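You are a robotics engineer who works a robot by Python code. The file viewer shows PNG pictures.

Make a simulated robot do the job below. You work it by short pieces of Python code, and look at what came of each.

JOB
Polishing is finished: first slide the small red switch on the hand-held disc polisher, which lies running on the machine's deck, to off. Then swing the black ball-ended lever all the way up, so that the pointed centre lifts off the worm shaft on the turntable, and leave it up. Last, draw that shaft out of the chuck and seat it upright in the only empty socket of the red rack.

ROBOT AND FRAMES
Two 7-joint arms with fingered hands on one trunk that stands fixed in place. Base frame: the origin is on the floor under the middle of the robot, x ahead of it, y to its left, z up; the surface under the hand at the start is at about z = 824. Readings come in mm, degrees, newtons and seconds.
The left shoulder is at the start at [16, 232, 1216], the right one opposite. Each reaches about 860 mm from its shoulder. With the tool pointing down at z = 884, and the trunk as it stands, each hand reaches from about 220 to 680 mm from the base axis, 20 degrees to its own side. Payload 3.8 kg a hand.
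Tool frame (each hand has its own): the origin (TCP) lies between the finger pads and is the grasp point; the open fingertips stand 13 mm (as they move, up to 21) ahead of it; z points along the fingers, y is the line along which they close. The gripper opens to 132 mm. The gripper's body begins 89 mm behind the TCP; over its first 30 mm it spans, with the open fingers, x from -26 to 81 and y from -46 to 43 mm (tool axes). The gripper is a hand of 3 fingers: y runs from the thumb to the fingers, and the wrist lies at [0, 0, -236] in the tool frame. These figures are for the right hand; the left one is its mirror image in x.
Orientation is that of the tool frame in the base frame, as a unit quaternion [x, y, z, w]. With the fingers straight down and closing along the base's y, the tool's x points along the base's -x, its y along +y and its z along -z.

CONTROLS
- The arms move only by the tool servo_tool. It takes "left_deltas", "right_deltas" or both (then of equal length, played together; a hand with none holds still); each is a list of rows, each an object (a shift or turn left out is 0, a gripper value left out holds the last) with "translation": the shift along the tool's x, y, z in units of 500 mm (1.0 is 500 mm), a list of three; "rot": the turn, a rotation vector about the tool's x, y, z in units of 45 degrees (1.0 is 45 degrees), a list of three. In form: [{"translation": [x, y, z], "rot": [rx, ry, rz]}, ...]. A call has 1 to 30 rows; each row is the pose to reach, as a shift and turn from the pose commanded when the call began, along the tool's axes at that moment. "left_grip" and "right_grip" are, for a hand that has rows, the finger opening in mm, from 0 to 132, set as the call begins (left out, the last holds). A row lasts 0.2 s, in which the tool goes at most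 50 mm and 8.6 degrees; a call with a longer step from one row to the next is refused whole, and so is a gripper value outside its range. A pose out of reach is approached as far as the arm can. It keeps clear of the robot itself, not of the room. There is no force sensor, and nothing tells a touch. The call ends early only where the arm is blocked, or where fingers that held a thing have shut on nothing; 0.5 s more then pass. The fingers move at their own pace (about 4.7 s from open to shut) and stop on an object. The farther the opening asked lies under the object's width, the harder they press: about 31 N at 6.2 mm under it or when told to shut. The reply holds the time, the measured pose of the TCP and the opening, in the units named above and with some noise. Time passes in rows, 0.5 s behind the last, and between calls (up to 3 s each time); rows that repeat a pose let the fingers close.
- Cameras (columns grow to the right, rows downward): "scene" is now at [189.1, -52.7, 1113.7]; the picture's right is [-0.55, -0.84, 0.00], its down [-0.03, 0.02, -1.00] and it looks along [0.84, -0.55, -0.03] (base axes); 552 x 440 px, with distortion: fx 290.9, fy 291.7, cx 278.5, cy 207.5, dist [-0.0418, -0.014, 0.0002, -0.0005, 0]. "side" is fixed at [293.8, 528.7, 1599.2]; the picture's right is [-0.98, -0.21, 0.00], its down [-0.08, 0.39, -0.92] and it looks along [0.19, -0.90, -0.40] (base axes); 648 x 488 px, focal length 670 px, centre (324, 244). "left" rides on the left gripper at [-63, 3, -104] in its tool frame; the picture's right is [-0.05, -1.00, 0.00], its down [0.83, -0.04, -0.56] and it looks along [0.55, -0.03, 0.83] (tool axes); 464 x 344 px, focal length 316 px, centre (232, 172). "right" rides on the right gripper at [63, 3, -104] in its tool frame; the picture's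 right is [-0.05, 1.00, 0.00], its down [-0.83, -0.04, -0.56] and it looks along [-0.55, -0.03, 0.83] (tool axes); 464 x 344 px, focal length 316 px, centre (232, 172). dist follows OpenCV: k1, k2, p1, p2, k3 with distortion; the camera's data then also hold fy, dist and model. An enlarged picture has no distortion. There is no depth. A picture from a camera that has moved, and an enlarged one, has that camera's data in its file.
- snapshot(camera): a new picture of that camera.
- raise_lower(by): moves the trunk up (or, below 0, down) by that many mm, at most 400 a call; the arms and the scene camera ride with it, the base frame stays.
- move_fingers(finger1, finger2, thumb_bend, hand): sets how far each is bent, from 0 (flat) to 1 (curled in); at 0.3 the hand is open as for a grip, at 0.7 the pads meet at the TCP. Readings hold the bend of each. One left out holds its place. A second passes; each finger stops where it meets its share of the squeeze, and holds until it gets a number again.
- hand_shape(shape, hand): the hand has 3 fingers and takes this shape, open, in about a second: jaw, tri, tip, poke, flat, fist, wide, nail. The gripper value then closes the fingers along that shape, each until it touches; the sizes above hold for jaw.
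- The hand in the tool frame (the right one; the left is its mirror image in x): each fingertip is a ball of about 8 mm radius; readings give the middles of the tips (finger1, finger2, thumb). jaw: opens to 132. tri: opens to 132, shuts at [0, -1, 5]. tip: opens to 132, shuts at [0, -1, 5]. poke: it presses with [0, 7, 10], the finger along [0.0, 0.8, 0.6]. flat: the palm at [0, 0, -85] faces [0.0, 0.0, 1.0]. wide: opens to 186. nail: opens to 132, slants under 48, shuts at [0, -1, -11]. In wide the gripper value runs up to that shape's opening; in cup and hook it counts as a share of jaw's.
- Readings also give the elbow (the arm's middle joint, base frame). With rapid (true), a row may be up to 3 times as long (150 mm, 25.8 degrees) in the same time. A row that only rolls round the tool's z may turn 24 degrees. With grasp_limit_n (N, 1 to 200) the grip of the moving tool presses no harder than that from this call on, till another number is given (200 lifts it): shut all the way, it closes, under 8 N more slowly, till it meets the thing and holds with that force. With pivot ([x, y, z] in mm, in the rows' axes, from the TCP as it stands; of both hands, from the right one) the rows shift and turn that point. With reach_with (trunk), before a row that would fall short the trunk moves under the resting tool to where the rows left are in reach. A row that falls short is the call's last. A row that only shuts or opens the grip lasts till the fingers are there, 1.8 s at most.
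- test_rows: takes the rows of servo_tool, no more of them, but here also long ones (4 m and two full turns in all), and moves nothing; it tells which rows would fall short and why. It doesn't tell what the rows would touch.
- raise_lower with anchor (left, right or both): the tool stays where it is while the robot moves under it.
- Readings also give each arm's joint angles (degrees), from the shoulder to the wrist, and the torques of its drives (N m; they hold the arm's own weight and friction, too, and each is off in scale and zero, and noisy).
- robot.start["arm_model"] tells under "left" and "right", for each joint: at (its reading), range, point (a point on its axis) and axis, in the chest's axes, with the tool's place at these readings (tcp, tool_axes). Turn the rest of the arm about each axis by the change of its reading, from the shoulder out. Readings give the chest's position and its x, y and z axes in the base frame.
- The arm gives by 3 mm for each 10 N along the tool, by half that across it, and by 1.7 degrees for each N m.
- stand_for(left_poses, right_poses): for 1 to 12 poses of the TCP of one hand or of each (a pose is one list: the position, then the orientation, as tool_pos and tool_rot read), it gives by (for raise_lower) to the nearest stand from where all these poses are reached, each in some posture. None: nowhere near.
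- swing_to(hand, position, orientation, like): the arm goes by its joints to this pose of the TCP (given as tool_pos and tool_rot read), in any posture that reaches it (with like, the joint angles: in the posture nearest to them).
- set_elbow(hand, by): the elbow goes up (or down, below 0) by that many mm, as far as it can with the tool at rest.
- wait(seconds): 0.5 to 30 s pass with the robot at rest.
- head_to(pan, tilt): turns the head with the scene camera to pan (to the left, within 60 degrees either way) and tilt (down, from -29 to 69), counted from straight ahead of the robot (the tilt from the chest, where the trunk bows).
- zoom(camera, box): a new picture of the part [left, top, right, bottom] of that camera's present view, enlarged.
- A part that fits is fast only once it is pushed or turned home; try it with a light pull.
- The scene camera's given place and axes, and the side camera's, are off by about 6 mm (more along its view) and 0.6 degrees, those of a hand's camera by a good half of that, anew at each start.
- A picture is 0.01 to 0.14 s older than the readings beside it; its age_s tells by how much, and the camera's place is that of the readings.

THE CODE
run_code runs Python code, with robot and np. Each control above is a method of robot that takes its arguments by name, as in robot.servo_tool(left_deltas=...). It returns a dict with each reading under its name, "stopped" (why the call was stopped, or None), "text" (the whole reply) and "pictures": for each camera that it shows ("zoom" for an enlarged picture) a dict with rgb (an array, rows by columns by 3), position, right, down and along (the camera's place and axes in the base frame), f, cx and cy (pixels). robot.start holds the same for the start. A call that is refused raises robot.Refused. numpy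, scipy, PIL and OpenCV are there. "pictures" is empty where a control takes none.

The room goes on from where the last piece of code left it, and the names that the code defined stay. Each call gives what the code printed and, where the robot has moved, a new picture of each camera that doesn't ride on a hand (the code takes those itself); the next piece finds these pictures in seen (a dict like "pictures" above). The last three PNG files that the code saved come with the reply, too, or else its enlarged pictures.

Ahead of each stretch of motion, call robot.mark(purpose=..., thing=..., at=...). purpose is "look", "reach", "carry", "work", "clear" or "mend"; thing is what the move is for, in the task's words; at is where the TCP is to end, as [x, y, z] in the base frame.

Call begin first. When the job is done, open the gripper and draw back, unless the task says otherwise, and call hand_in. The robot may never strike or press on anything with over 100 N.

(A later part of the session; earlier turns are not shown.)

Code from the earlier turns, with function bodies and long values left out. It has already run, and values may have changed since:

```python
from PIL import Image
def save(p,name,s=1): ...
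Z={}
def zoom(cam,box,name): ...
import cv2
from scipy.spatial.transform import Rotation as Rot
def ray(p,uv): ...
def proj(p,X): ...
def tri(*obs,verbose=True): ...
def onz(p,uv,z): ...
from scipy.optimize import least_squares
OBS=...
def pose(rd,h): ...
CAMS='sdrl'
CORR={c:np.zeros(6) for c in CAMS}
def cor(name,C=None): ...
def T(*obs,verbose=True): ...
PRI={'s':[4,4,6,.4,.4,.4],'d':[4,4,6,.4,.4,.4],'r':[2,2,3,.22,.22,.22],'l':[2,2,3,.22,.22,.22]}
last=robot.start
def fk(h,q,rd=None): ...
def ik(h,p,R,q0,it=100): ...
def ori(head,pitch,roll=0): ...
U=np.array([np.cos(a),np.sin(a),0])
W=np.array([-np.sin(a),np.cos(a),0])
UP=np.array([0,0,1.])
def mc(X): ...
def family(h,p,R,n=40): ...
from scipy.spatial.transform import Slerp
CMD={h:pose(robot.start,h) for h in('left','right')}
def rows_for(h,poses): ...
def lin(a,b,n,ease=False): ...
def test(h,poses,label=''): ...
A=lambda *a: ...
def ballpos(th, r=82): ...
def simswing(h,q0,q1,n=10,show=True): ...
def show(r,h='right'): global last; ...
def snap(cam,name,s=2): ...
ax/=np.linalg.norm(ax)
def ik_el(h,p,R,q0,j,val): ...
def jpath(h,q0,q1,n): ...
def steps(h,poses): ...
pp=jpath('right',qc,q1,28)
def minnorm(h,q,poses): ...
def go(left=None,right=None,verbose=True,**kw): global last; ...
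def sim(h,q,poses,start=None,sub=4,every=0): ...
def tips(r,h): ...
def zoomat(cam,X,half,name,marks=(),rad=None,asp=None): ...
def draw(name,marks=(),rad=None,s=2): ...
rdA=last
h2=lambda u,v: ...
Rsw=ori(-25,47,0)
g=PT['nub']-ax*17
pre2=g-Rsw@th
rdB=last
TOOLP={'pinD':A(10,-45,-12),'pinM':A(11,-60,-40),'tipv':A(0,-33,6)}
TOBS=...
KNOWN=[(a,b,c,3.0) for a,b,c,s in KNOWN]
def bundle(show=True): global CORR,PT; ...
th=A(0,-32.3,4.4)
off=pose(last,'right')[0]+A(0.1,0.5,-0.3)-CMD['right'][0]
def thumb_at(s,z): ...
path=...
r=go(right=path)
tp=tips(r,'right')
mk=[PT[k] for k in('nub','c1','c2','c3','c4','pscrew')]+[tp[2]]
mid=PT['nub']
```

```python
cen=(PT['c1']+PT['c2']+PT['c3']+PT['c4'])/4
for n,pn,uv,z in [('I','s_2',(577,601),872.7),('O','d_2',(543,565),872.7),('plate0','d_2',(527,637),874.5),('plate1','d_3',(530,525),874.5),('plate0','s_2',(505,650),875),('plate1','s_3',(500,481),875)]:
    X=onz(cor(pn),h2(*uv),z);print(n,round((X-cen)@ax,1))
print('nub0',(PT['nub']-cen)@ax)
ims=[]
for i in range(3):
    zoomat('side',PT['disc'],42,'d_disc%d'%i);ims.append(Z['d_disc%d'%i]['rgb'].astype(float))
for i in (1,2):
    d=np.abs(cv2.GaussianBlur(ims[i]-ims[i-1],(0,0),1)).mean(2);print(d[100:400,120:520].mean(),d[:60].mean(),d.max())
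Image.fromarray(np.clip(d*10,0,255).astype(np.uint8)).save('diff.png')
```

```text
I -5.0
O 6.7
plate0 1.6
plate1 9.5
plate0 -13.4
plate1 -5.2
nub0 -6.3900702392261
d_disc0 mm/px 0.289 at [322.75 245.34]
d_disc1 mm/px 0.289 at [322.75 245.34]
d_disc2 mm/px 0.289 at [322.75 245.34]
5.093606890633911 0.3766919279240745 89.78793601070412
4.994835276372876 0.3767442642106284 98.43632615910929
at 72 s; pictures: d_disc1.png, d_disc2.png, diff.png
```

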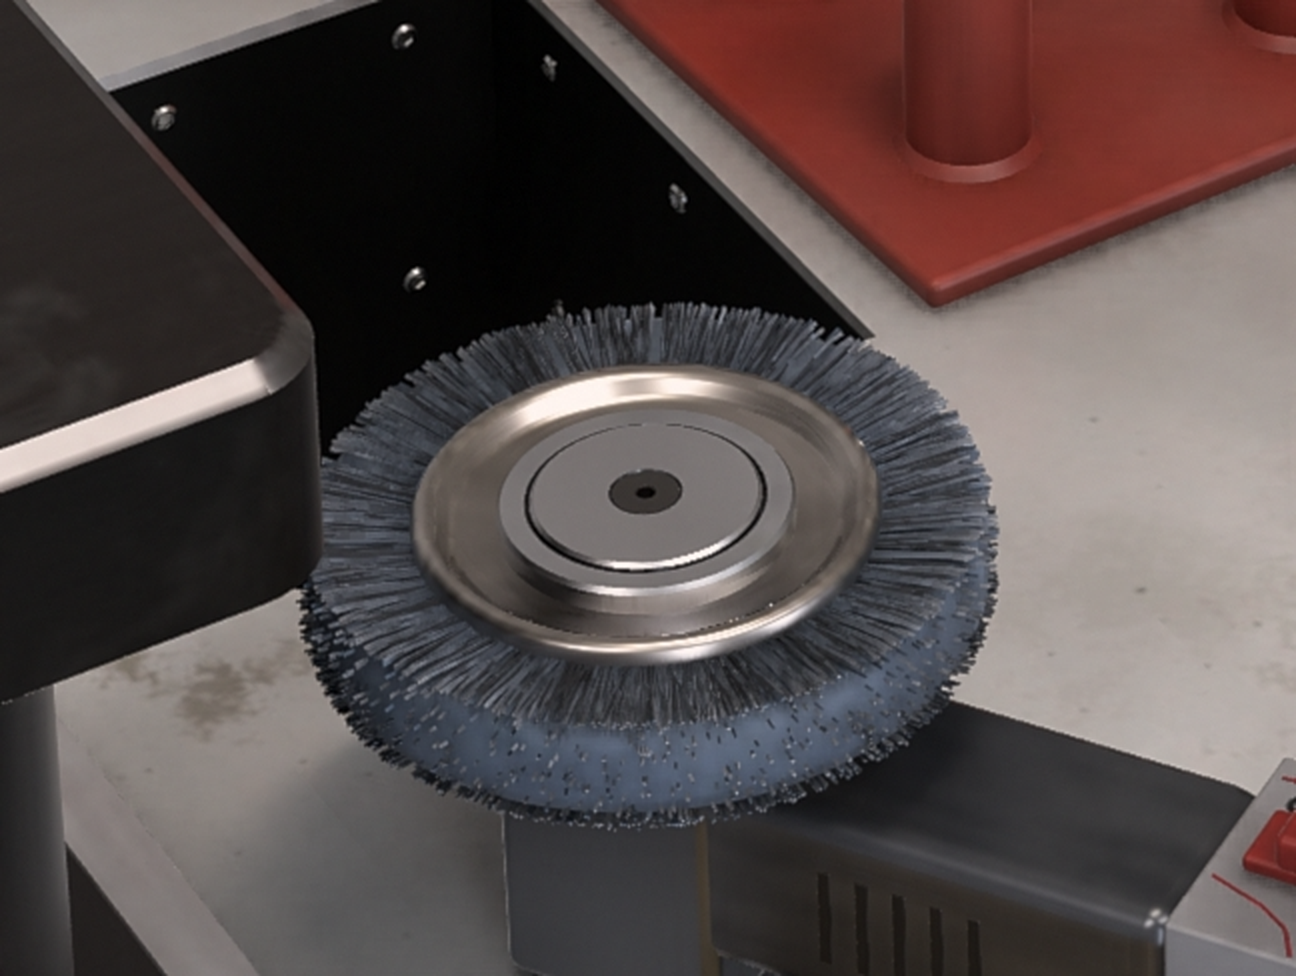

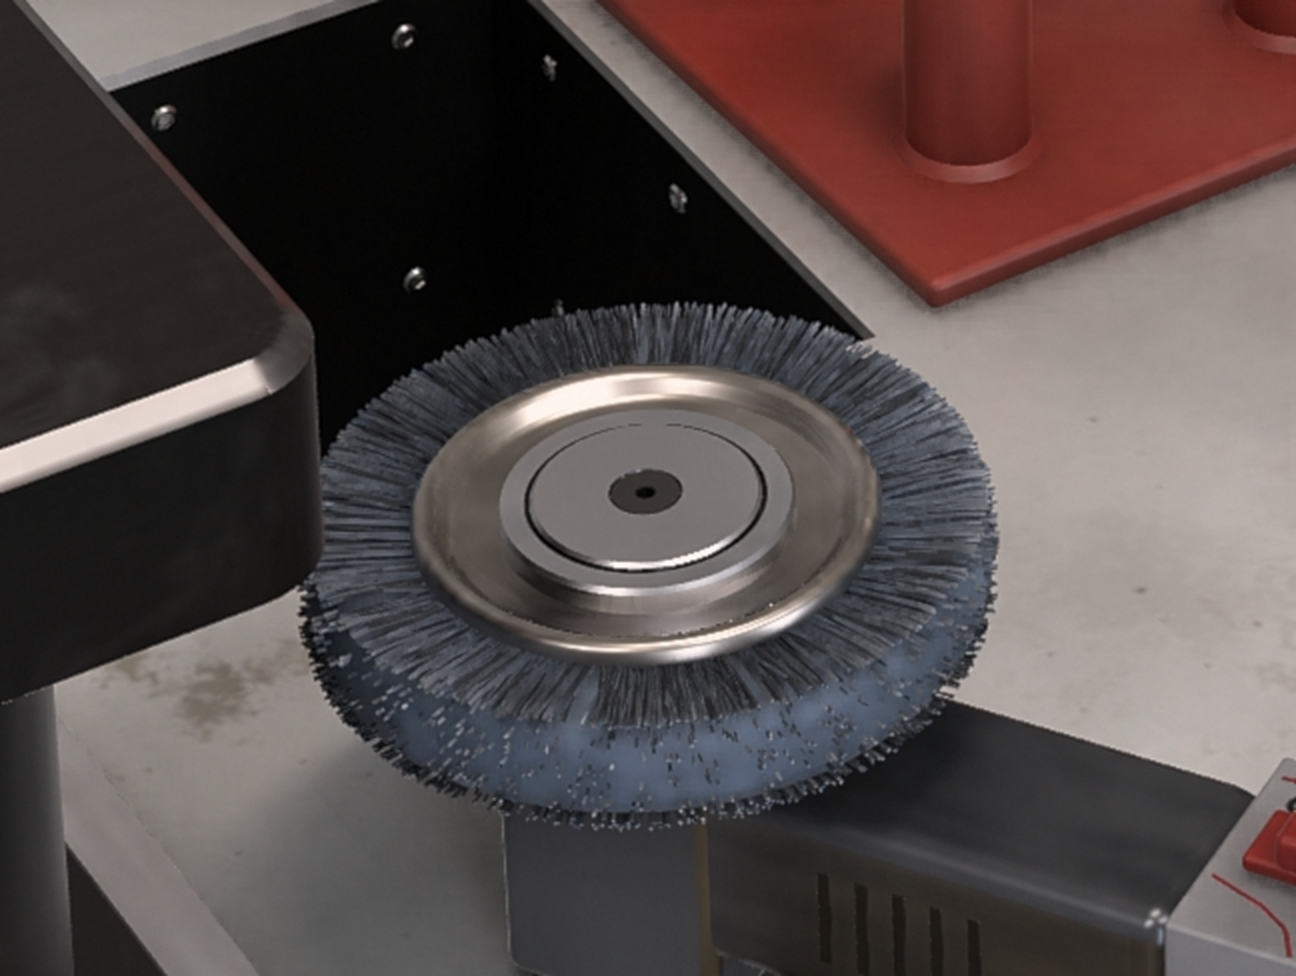

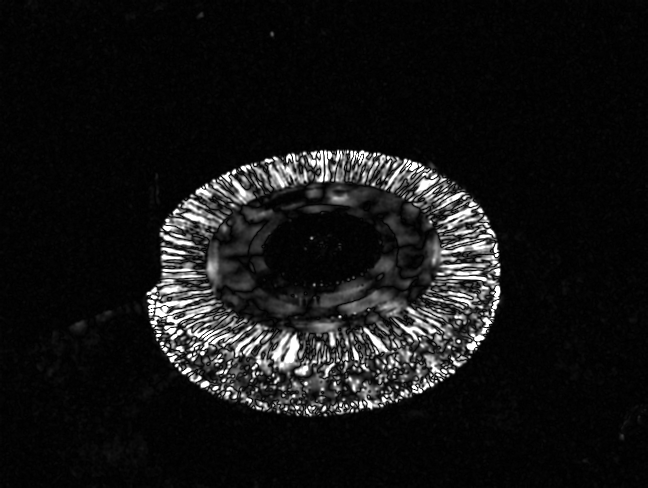

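```python
lat=np.cross(UP,ax);p0=CMD['right'][0]
path=[(p0+ax*s+lat*l+UP*z,Rsw) for s,l,z in[(2,1.2,-.8),(4,2.2,-1.4),(6,2.8,-1.6)]]
robot.mark(purpose='work',thing='red switch on the disc polisher',at=path[-1][0].round().tolist())
r=go(right=path)
tp=tips(r,'right');print(r['right_fingertips'],tp[2])
mk=[PT[k] for k in('nub','c1','c2','c3','c4','pscrew')]+[tp[2]]
zoomat('side',mid,42,'d_3',mk);zoomat('scene',mid,40,'s_3',mk);zoomat('right',mid,90,'r_3',mk)
```

```text
right t 72.6 tcp [ 446.7 -358.9  889.4] err [-0.4   0.49  2.01] [0.11 0.09 0.21] 
   q [17.5, -6.4, 19.3, 129.3, -14.6, -92.8, 91.7] elbow mc [-218.   81.  867.] open 86.3 
   tq [5.77, 0.66, -1.57, 4.54, 0.09, 0.75, 0.13] chest [-18.6, -0.7, 1183.5]
["right joints allow a turn about the tool's z of: [0.0, -360.0]"]
[[11.7, 74.0, 4.7], [-12.1, 74.4, 4.6], [0.7, -27.2, 1.2]] [ 459.31 -334.76  889.02]
d_3 mm/px 0.281 at [324.55 246.71]
s_3 mm/px 0.257 at [271.78 213.67]
r_3 mm/px 0.214 at [232.32 172.46]
at 74 s; pictures: scene, side, d_3.png, s_3.png, r_3.png
```

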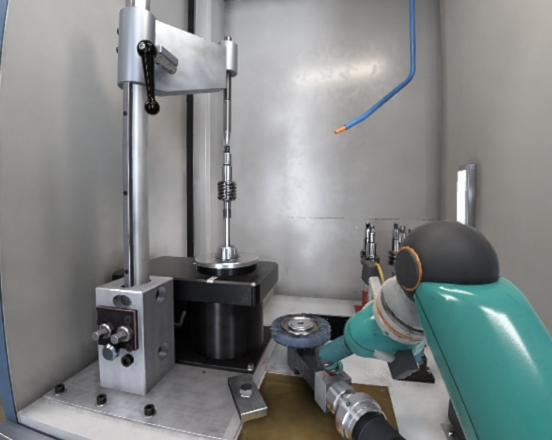

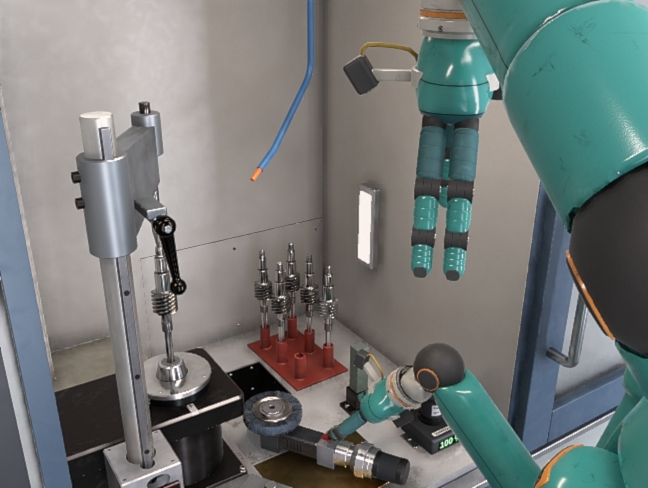

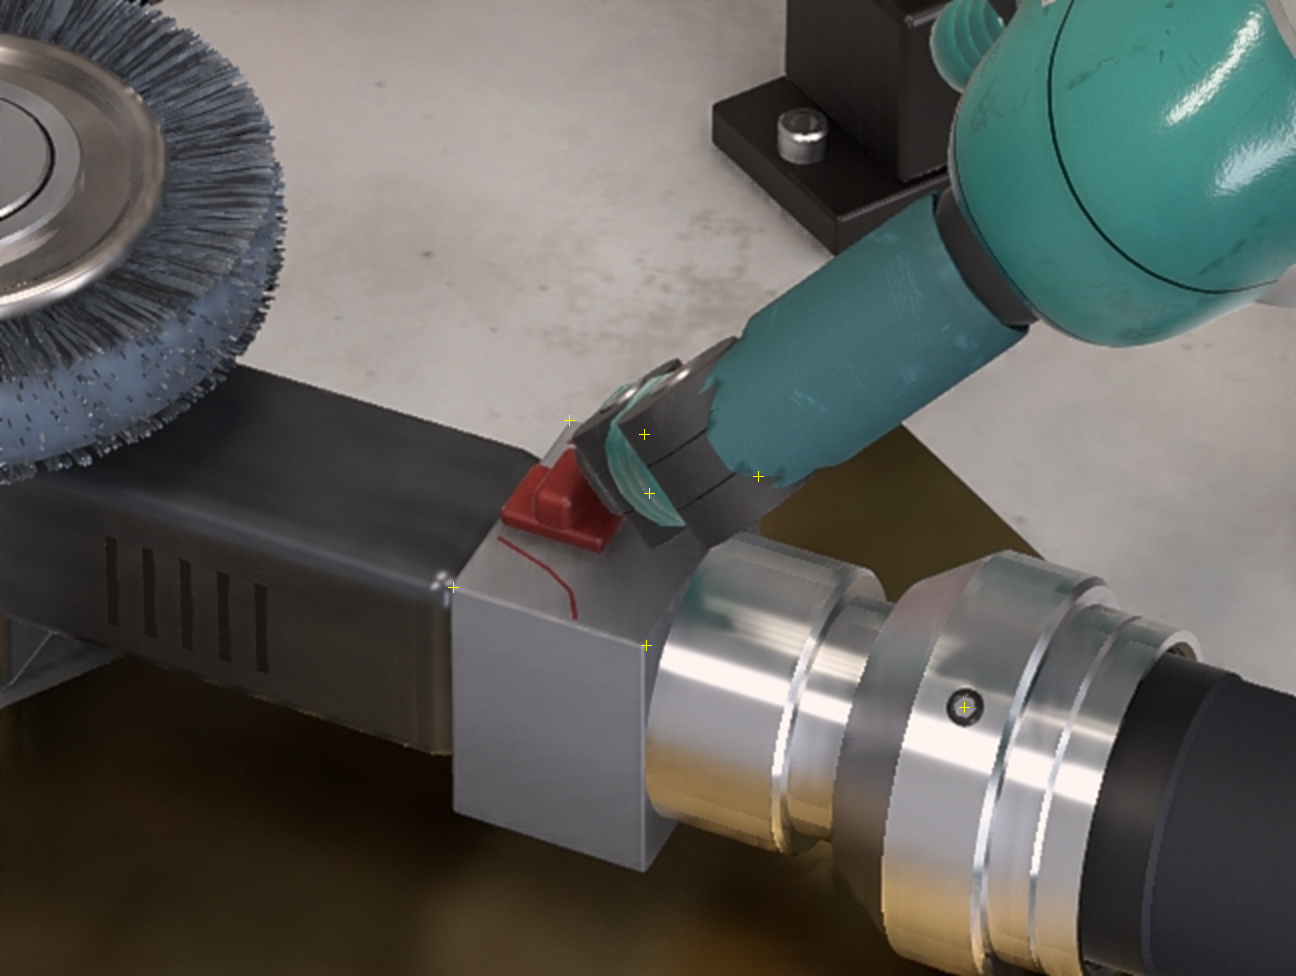

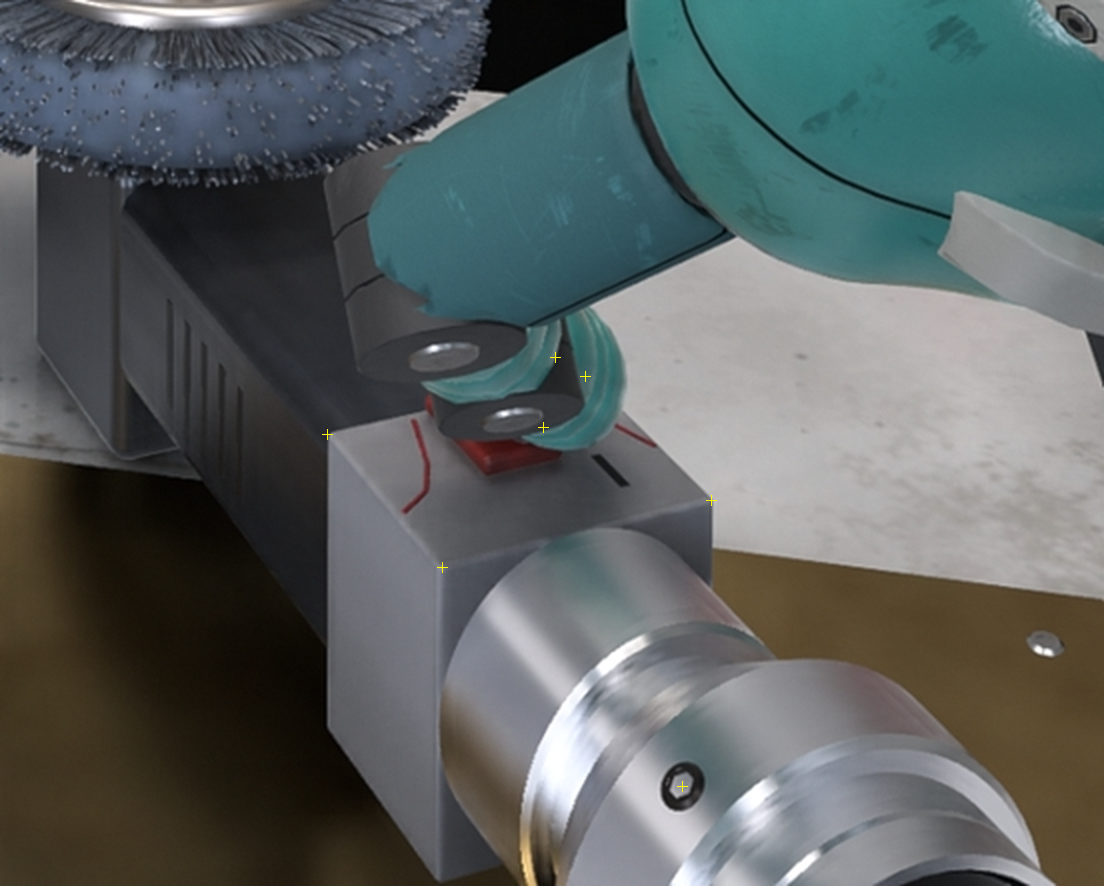

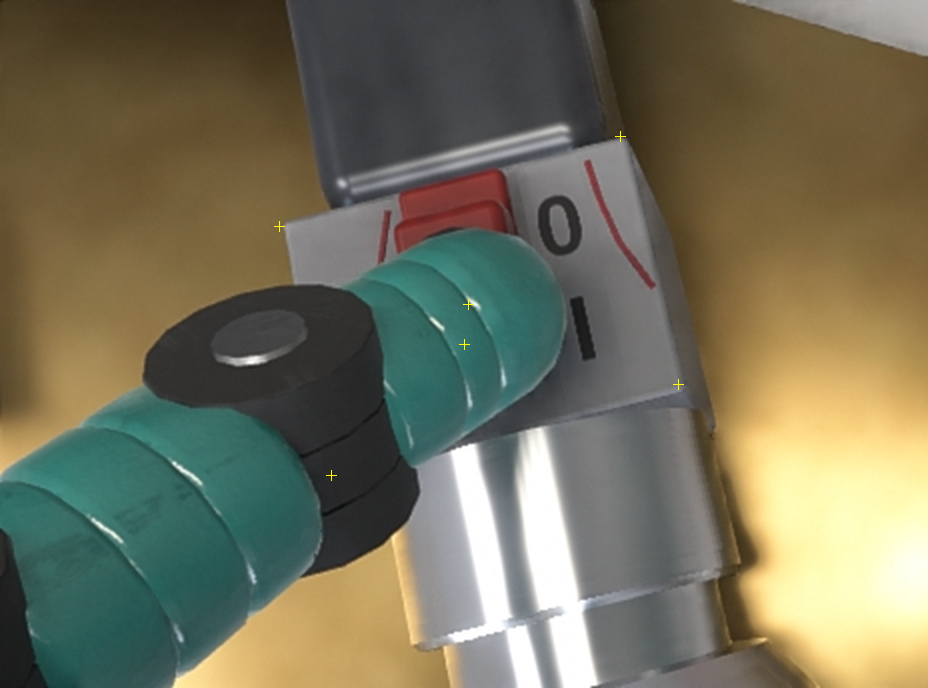

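```python
def discdiff():
    ims=[]
    for i in range(2):
        zoomat('side',PT['disc'],42,'d_disc');ims.append(Z['d_disc']['rgb'].astype(float))
    d=np.abs(cv2.GaussianBlur(ims[1]-ims[0],(0,0),1)).mean(2);print('disc diff',d[100:400,120:520].mean(),'background',d[:60].mean())
    import os;os.remove('d_disc.png')
discdiff()
hubc=PT['hub'];b=PT['ball']-hubc;print('ball rel',b@U,b@W,b[2]);RL=np.hypot(b@W,b[2]);TH0=np.degrees(np.arctan2(-b@W,-b[2]));print(RL,TH0)
print([np.degrees(np.arctan2(*(v[1::-1]))) for v in (PT['blk3']-PT['blk1'],PT['blk2']-PT['blk1'],PT['hub']-PT['hscrew'],PT['rk1']-PT['rk2'])])
def ballpos(t): t=np.radians(t); return hubc+(b@U)*U+RL*(-np.sin(t)*W-np.cos(t)*UP)
def Rlev(t): return ori(-45.2,0,180-t)
def bez(P,t):
    P=[np.array(p,float) for p in P]
    while len(P)>1: P=[a*(1-t)+c*t for a,c in zip(P,P[1:])]
    return P[0]
def curve(start,ctrl,end,n,rot_done=1.0,ease=.6):
    s=Slerp([0,1],Rot.from_matrix([start[1],end[1]]));out=[]
    for i in range(1,n+1):
        t=i/n;t=(1-ease)*t+ease*t*t*(3-2*t)
        out.append((bez([start[0]]+list(ctrl)+[end[0]],t),s(min(1,t/rot_done)).as_matrix()))
    return out
ql=np.array(last['left_joint angles'])
preL=(ballpos(TH0)-45*U,Rlev(TH0))
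pl_=curve(CMD['left'],[preL[0]-110*U+A(0,0,20)],preL,17)
print(steps('left',pl_))
arc=[(ballpos(t),Rlev(t)) for t in np.arange(TH0,190,15)]
Q=sim('left',ql,pl_+arc,every=2);test('left',pl_+arc[:8])
```

```text
d_disc mm/px 0.289 at [322.75 245.34]
d_disc mm/px 0.289 at [322.75 245.34]
disc diff 0.3555735537520725 background 0.3573568255060389
ball rel 2.5874633681411887 -9.647052954025137 -80.81272643658122
81.3865000157365 6.807492868910861
[np.float64(-44.794941051370465), np.float64(44.79373370351188), np.float64(-42.55025605088196), np.float64(46.432717436648694)]
(np.float64(28.00061200356417), np.float64(7.343620657876279))
2 [149.  43. -83.  72. -43. 107. -23.] 0.1 tcp [ 331.    3. 1377.] elbow [ 202.  261. 1479.] mc [-474.  497.] wrist [ 307.   15. 1612.] [-225.  397.]
4 [146.  47. -83.  81. -51.  95. -25.] 0.1 tcp [ 370.   -5. 1350.] elbow [ 211.  287. 1468.] mc [-486.  521.] wrist [ 312.   27. 1577.] [-230.  410.]
6 [142.  51. -84.  92. -62.  80. -25.] 0.0 tcp [ 415.  -15. 1320.] elbow [ 221.  315. 1452.] mc [-498.  548.] wrist [ 318.   42. 1527.] [-237.  425.]
8 [137.  55. -86. 102. -77.  63. -22.] 0.0 tcp [ 460.  -30. 1292.] elbow [ 232.  339. 1432.] mc [-507.  573.] wrist [ 328.   57. 1467.] [-240.  443.]
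10 [132.  56. -89. 109. -99.  47. -13.] 0.0 tcp [ 501.  -46. 1269.] elbow [ 247.  352. 1409.] mc [-506.  593.] wrist [ 343.   69. 1401.] [-238.  461.]
12 [ 122.   55.  -89.  112. -128.   39.    0.] 0.0 tcp [ 534.  -64. 1252.] elbow [ 273.  358. 1370.] mc [-492.  616.] wrist [ 363.   74. 1338.] [-228.  479.]
14 [ 110.   52.  -83.  110. -154.   37.    8.] 0.1 tcp [ 558.  -81. 1242.] elbow [ 301.  360. 1313.] mc [-474.  637.] wrist [ 385.   74. 1285.] [-212.  495.]
16 [  91.   46.  -66.  107. -164.   36.   -4.] 0.0 tcp [ 574.  -94. 1237.] elbow [ 323.  357. 1219.] mc [-456.  651.] wrist [ 405.   71. 1247.] [-195.  507.]
18 [  86.   35.  -59.   94. -164.   32.  -17.] 0.0 tcp [ 610. -131. 1235.] elbow [ 338.  310. 1175.] mc [-412.  628.] wrist [ 444.   37. 1235.] [-144.  510.]
20 [  81.   26.  -47.   97. -161.   41.   -1.] 0.0 tcp [ 582. -158. 1251.] elbow [ 339.  275. 1136.] mc [-386.  604.] wrist [ 416.    9. 1251.] [-144.  471.]
22 [  79.   17.  -36.   97. -159.   50.   16.] 0.2 tcp [ 564. -177. 1284.] elbow [ 336.  229. 1113.] mc [-356.  570.] wrist [ 398.   -9. 1284.] [-144.  445.]
24 [  80.    8.  -24.   94. -158.   57.   33.] 0.0 tcp [ 560. -181. 1326.] elbow [ 331.  183. 1109.] mc [-327.  533.] wrist [ 393.  -13. 1326.] [-144.  439.]
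26 [  82.    0.  -12.   90. -157.   62.   50.] 0.0 tcp [ 571. -170. 1365.] elbow [ 324.  146. 1118.] mc [-306.  503.] wrist [ 404.   -2. 1365.] [-144.  455.]
28 [  86.   -4.    1.   85. -156.   66.   68.] 0.0 tcp [ 594. -147. 1391.] elbow [ 319.  122. 1131.] mc [-292.  482.] wrist [ 428.   21. 1391.] [-144.  488.]
30 [  88.   -8.   13.   80. -157.   67.   86.] 0.2 tcp [ 624. -117. 1397.] elbow [ 315.  107. 1140.] mc [-285.  469.] wrist [ 457.   50. 1397.] [-144.  530.]
 every row is in reach
left
at 74 s; pictures: scene, side, 098_zoom.png, 100_zoom.png
```

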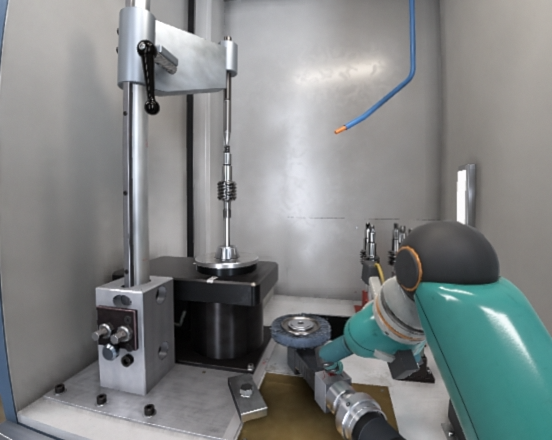

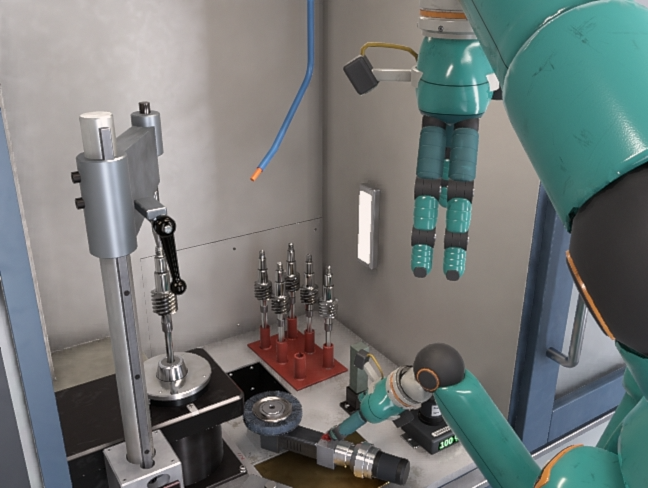

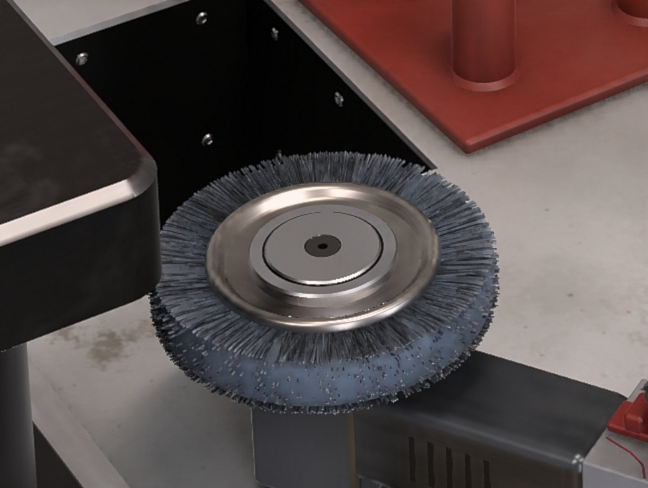

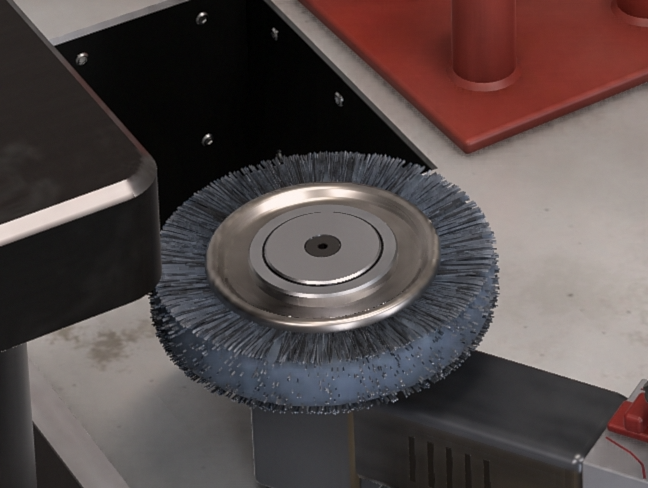

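```python
p0=CMD['right'][0]
waitR=(A(520,-300,1035),ori(-20,28,0))
pr_=[(p0-ax*4+UP*3,Rsw),(p0-ax*8+UP*12,Rsw)]
pr_+=curve(pr_[-1],[pr_[-1][0]+A(0,0,70)],waitR,15,ease=.3)
print(steps('right',pr_));sim('right',last['right_joint angles'],pr_,every=6)
robot.mark(purpose='reach',thing='black ball-ended lever',at=preL[0].round().tolist())
r=go(left=pl_,right=pr_,left_grip=48)
tp=tips(r,'left');print(r['left_fingertips'])
mk=[PT[k] for k in('ball','hub','hscrew','keyscrew')]+tp
zoomat('side',PT['ball']+A(0,0,30),80,'d_4',mk);zoomat('scene',PT['ball']+A(0,20,30),65,'s_4',mk);snap('left','l_4');draw('l_4',mk,8)
```

```text
(np.float64(14.100170937087858), np.float64(1.5049401317813462))
6 [ 19.  -6.  18. 135. -15. -96.  91.] 0.0 tcp [ 444. -354.  933.] elbow [  96. -212.  871.] mc [-212.   88.] wrist [ 284. -284. 1092.] [-28. 171.]
12 [ 25.  -5.  14. 135. -18. -94.  91.] 0.0 tcp [ 478. -330.  994.] elbow [ 128. -209.  882.] mc [-192.  113.] wrist [ 295. -259. 1126.] [-39. 197.]
17 [ 32.  -5.  10. 130. -23. -90.  93.] 0.0 tcp [ 520. -300. 1035.] elbow [ 160. -200.  898.] mc [-176.  142.] wrist [ 324. -229. 1146.] [-40. 238.]
left t 77.9 tcp [ 576.6  -99.5 1236.4] err [-1.93 -0.56  1.14] [ 0.04 -0.03  0.13] 
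   q [82.5, 40.9, -55.9, 105.1, -163.6, 36.4, -16.5] elbow mc [-445.  647. 1168.] open 47.9 
   tq [15.53, 3.04, 7.79, 0.64, -0.61, -0.35, 0.05] chest [-18.5, -0.9, 1183.7]
right t 77.9 tcp [ 520.4 -298.9 1036.7] err [0.4 1.1 1.7] [ 0.06  0.26 -0.15] 
   q [31.7, -5.0, 10.0, 130.4, -22.8, -90.5, 93.9] elbow mc [-172.  144.  898.] open 88.1 
   tq [7.78, 0.24, -1.29, 4.39, 0.02, 0.72, 0.09] chest [-18.5, -0.9, 1183.7]
["left joints allow a turn about the tool's z of: [150.0, -200.0]", "right joints allow a turn about the tool's z of: [20.0, -360.0]"]
[[-12.6, 30.9, 4.5], [11.1, 31.0, 5.6], [-0.5, -33.4, 4.2]]
d_4 mm/px 0.384 at [323.83 243.44]
s_4 mm/px 0.423 at [290.62 235.88]
at 78 s; pictures: scene, side, d_4.png, s_4.png, l_4.png
```

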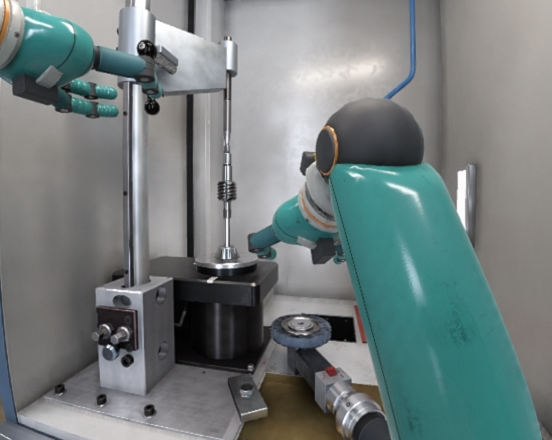

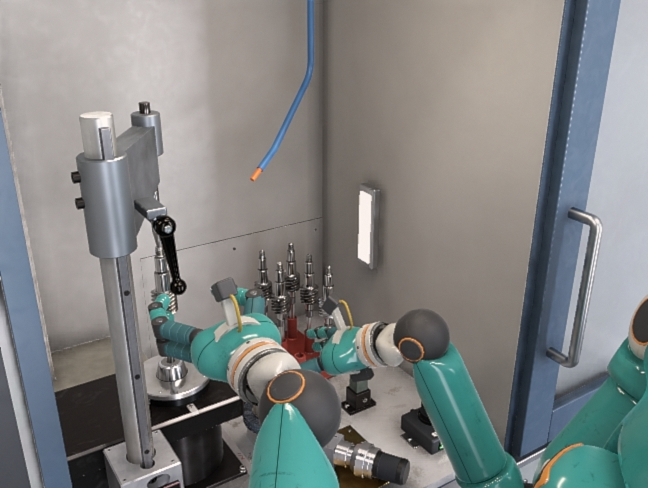

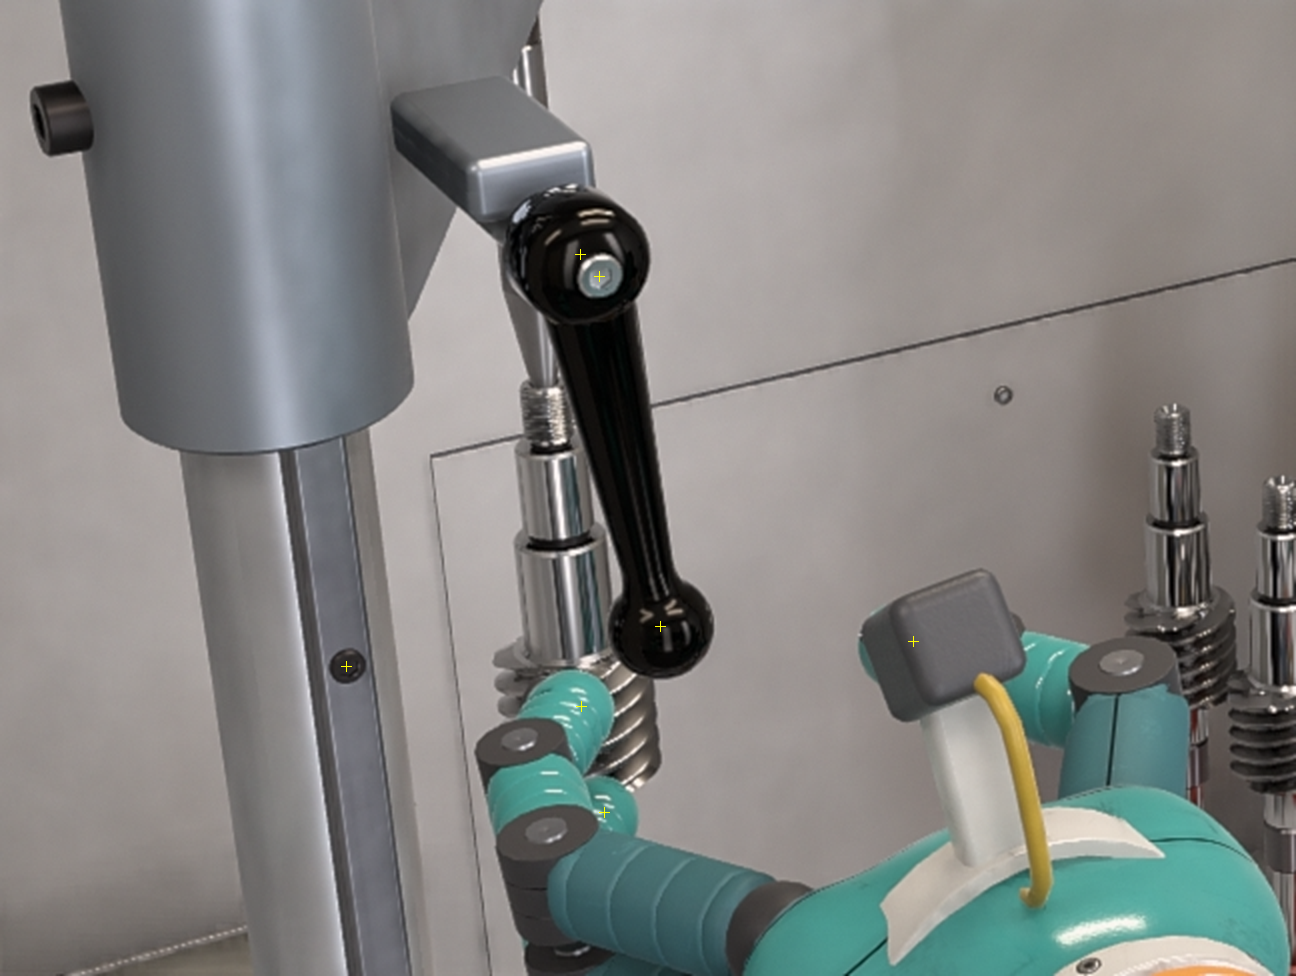

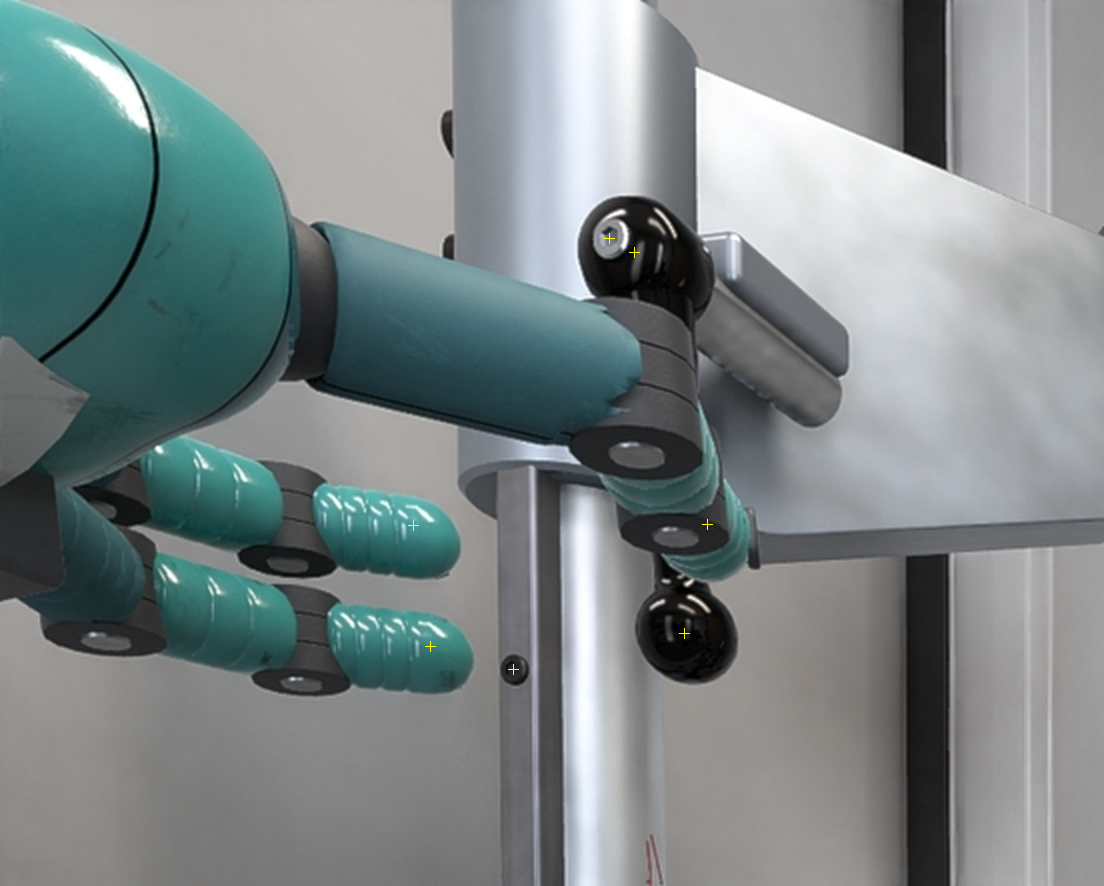

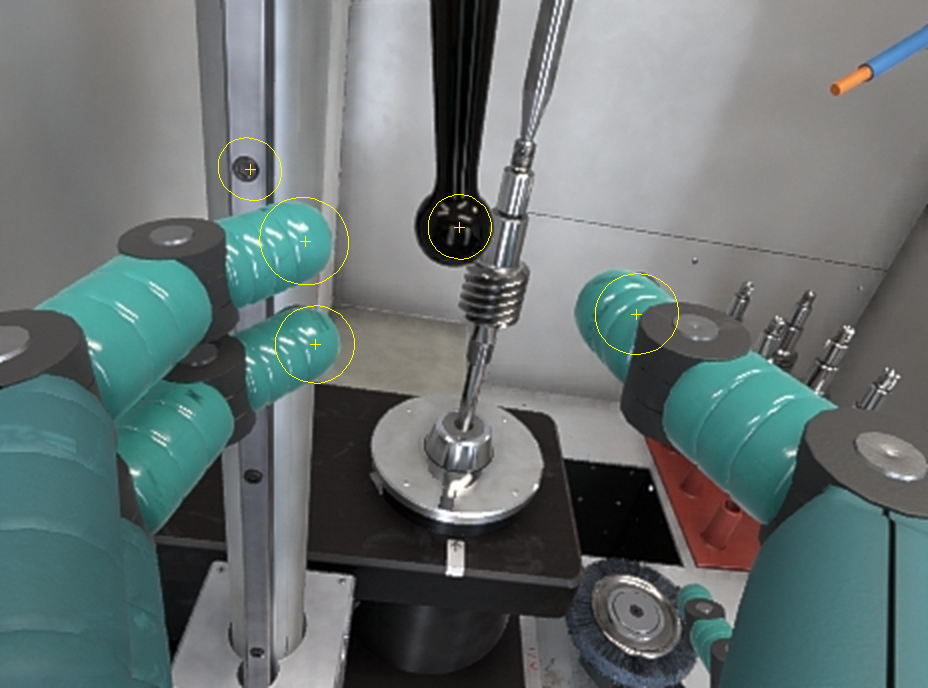

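```python
offL=A(-1.9,-0.6,0.3)+1.3*W
def levpose(t,back=0):
    R=Rlev(t);return (ballpos(t)-R@A(0,1,3+back)-offL,R)
path=[levpose(TH0,bk) for bk in(30,16,6,1,0)]
robot.mark(purpose='reach',thing='black ball-ended lever',at=path[-1][0].round().tolist())
r=go(left=path,left_grip=34)
r=go(left=[path[-1]],left_grip=0,grasp_limit_n=25)
tp=tips(r,'left');print(r['left_fingertips'])
mk=[PT[k] for k in('ball','hub','hscrew','keyscrew')]+tp
zoomat('side',PT['ball']+A(0,0,30),80,'d_4',mk);zoomat('scene',PT['ball']+A(0,20,30),65,'s_4',mk);snap('left','l_5')
```

```text
left t 79.4 tcp [ 608.7 -130.2 1234.2] err [ 0.3  -0.45 -0.88] [-0.01  0.07  0.03] 
   q [82.3, 32.5, -52.3, 94.5, -160.6, 34.0, -25.7] elbow mc [-411.  622. 1150.] open 34.0 
   tq [16.29, 2.84, 7.89, 1.36, -0.57, -0.42, 0.04] chest [-17.1, 0.3, 1182.2]
["left joints allow a turn about the tool's z of: [150.0, -190.0]"]
left t 81.3 tcp [ 609.3 -131.1 1234.4] err [ 0.9  -1.35 -0.68] [-0.01  0.07  0.03] 
   q [82.3, 32.4, -52.3, 94.3, -160.6, 33.8, -25.7] elbow mc [-408.  624. 1151.] open 10.4 
   tq [16.88, 3.47, 7.81, 1.32, -0.54, -0.55, 0.0] chest [-16.8, -0.0, 1182.2]
["left joints allow a turn about the tool's z of: [150.0, -190.0]"]
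[[-12.5, 10.0, 5.3], [12.1, 8.5, 3.8], [-0.6, -16.0, 3.7]]
d_4 mm/px 0.384 at [323.83 243.44]
s_4 mm/px 0.425 at [292.12 235.29]
at 81 s; pictures: scene, side, d_4.png, s_4.png, l_5.png
```

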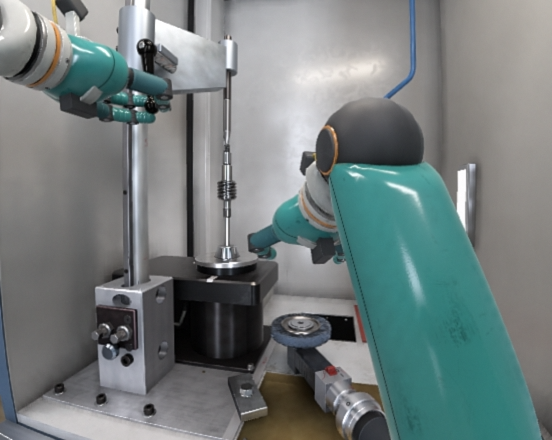

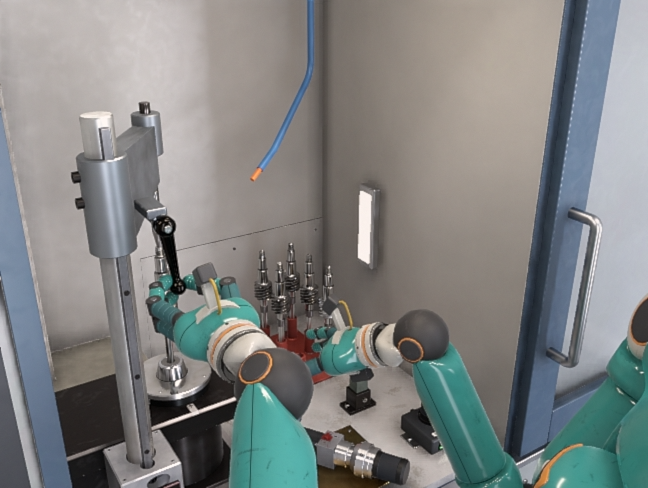

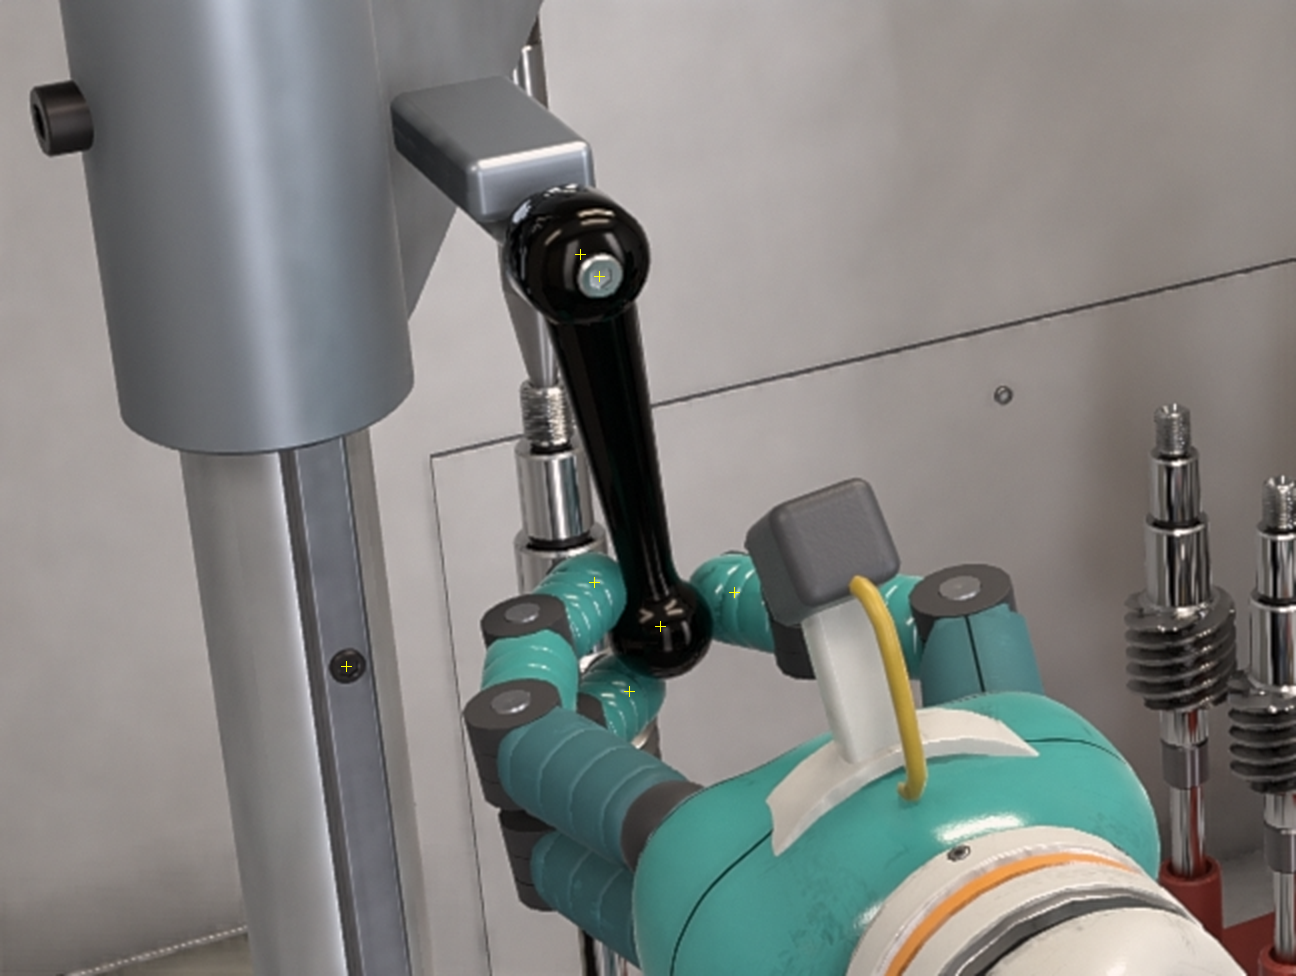

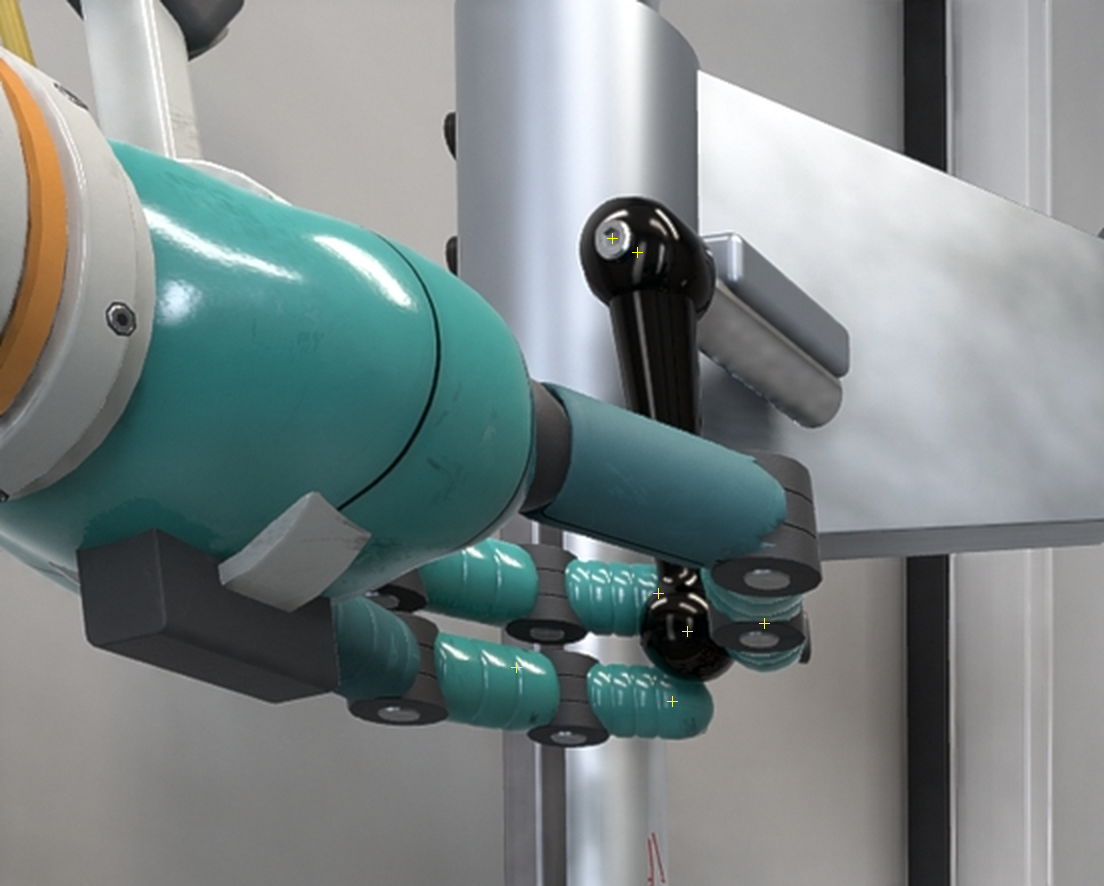

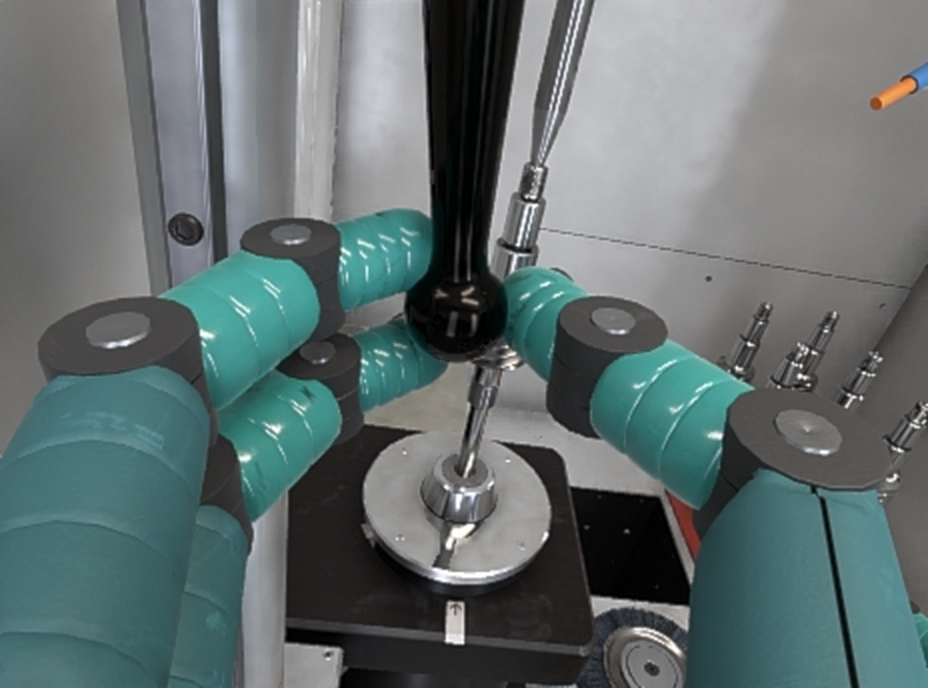

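```python
offL0=offL.copy();offL1=offL+A(0,0,-1.2)+2*U
def levpose(t,back=0,o=None):
    R=Rlev(t);return (ballpos(t)-R@A(0,1,3+back)-(offL1 if o is None else o),R)
ts=np.linspace(TH0,60,9)[1:]
path=[levpose(t,0,offL0+(offL1-offL0)*min(1,(i+1)/3)) for i,t in enumerate(ts)]
robot.mark(purpose='work',thing='black ball-ended lever',at=path[-1][0].round().tolist())
r=go(left=path)
def levlook(t):
    tp=tips(last,'left');print(last['left_fingertips'])
    mk=[PT['hub'],ballpos(t)]+[A(707.2,-283,z) for z in range(1213,1290,10)]
    zoomat('side',PT['hub']-40*W+A(0,0,10),95,'d_4',mk[:2]);zoomat('scene',PT['hub']-60*W+A(0,0,-35),85,'s_4',mk);snap('left','l_6')
levlook(60)
```

```text
left t 83.4 tcp [ 567.7 -173.9 1272.8] err [ 3.53 -3.05 -4.34] [ 0.3   0.35 -0.11] 
   q [75.8, 13.6, -32.2, 96.9, -158.8, 51.3, 3.3] elbow mc [-352.  559. 1091.] open 9.8 
   tq [19.16, 2.11, 9.14, 5.17, -1.18, -1.78, 0.01] chest [-16.2, -1.2, 1182.8]
["left joints allow a turn about the tool's z of: [220.0, -200.0]"]
[[-11.6, 11.2, 5.5], [12.1, 8.5, 3.8], [-0.7, -14.3, 2.7]]
d_4 mm/px 0.451 at [324.19 243.54]
s_4 mm/px 0.535 at [287.6  190.59]
at 83 s; pictures: scene, side, d_4.png, s_4.png, l_6.png
```

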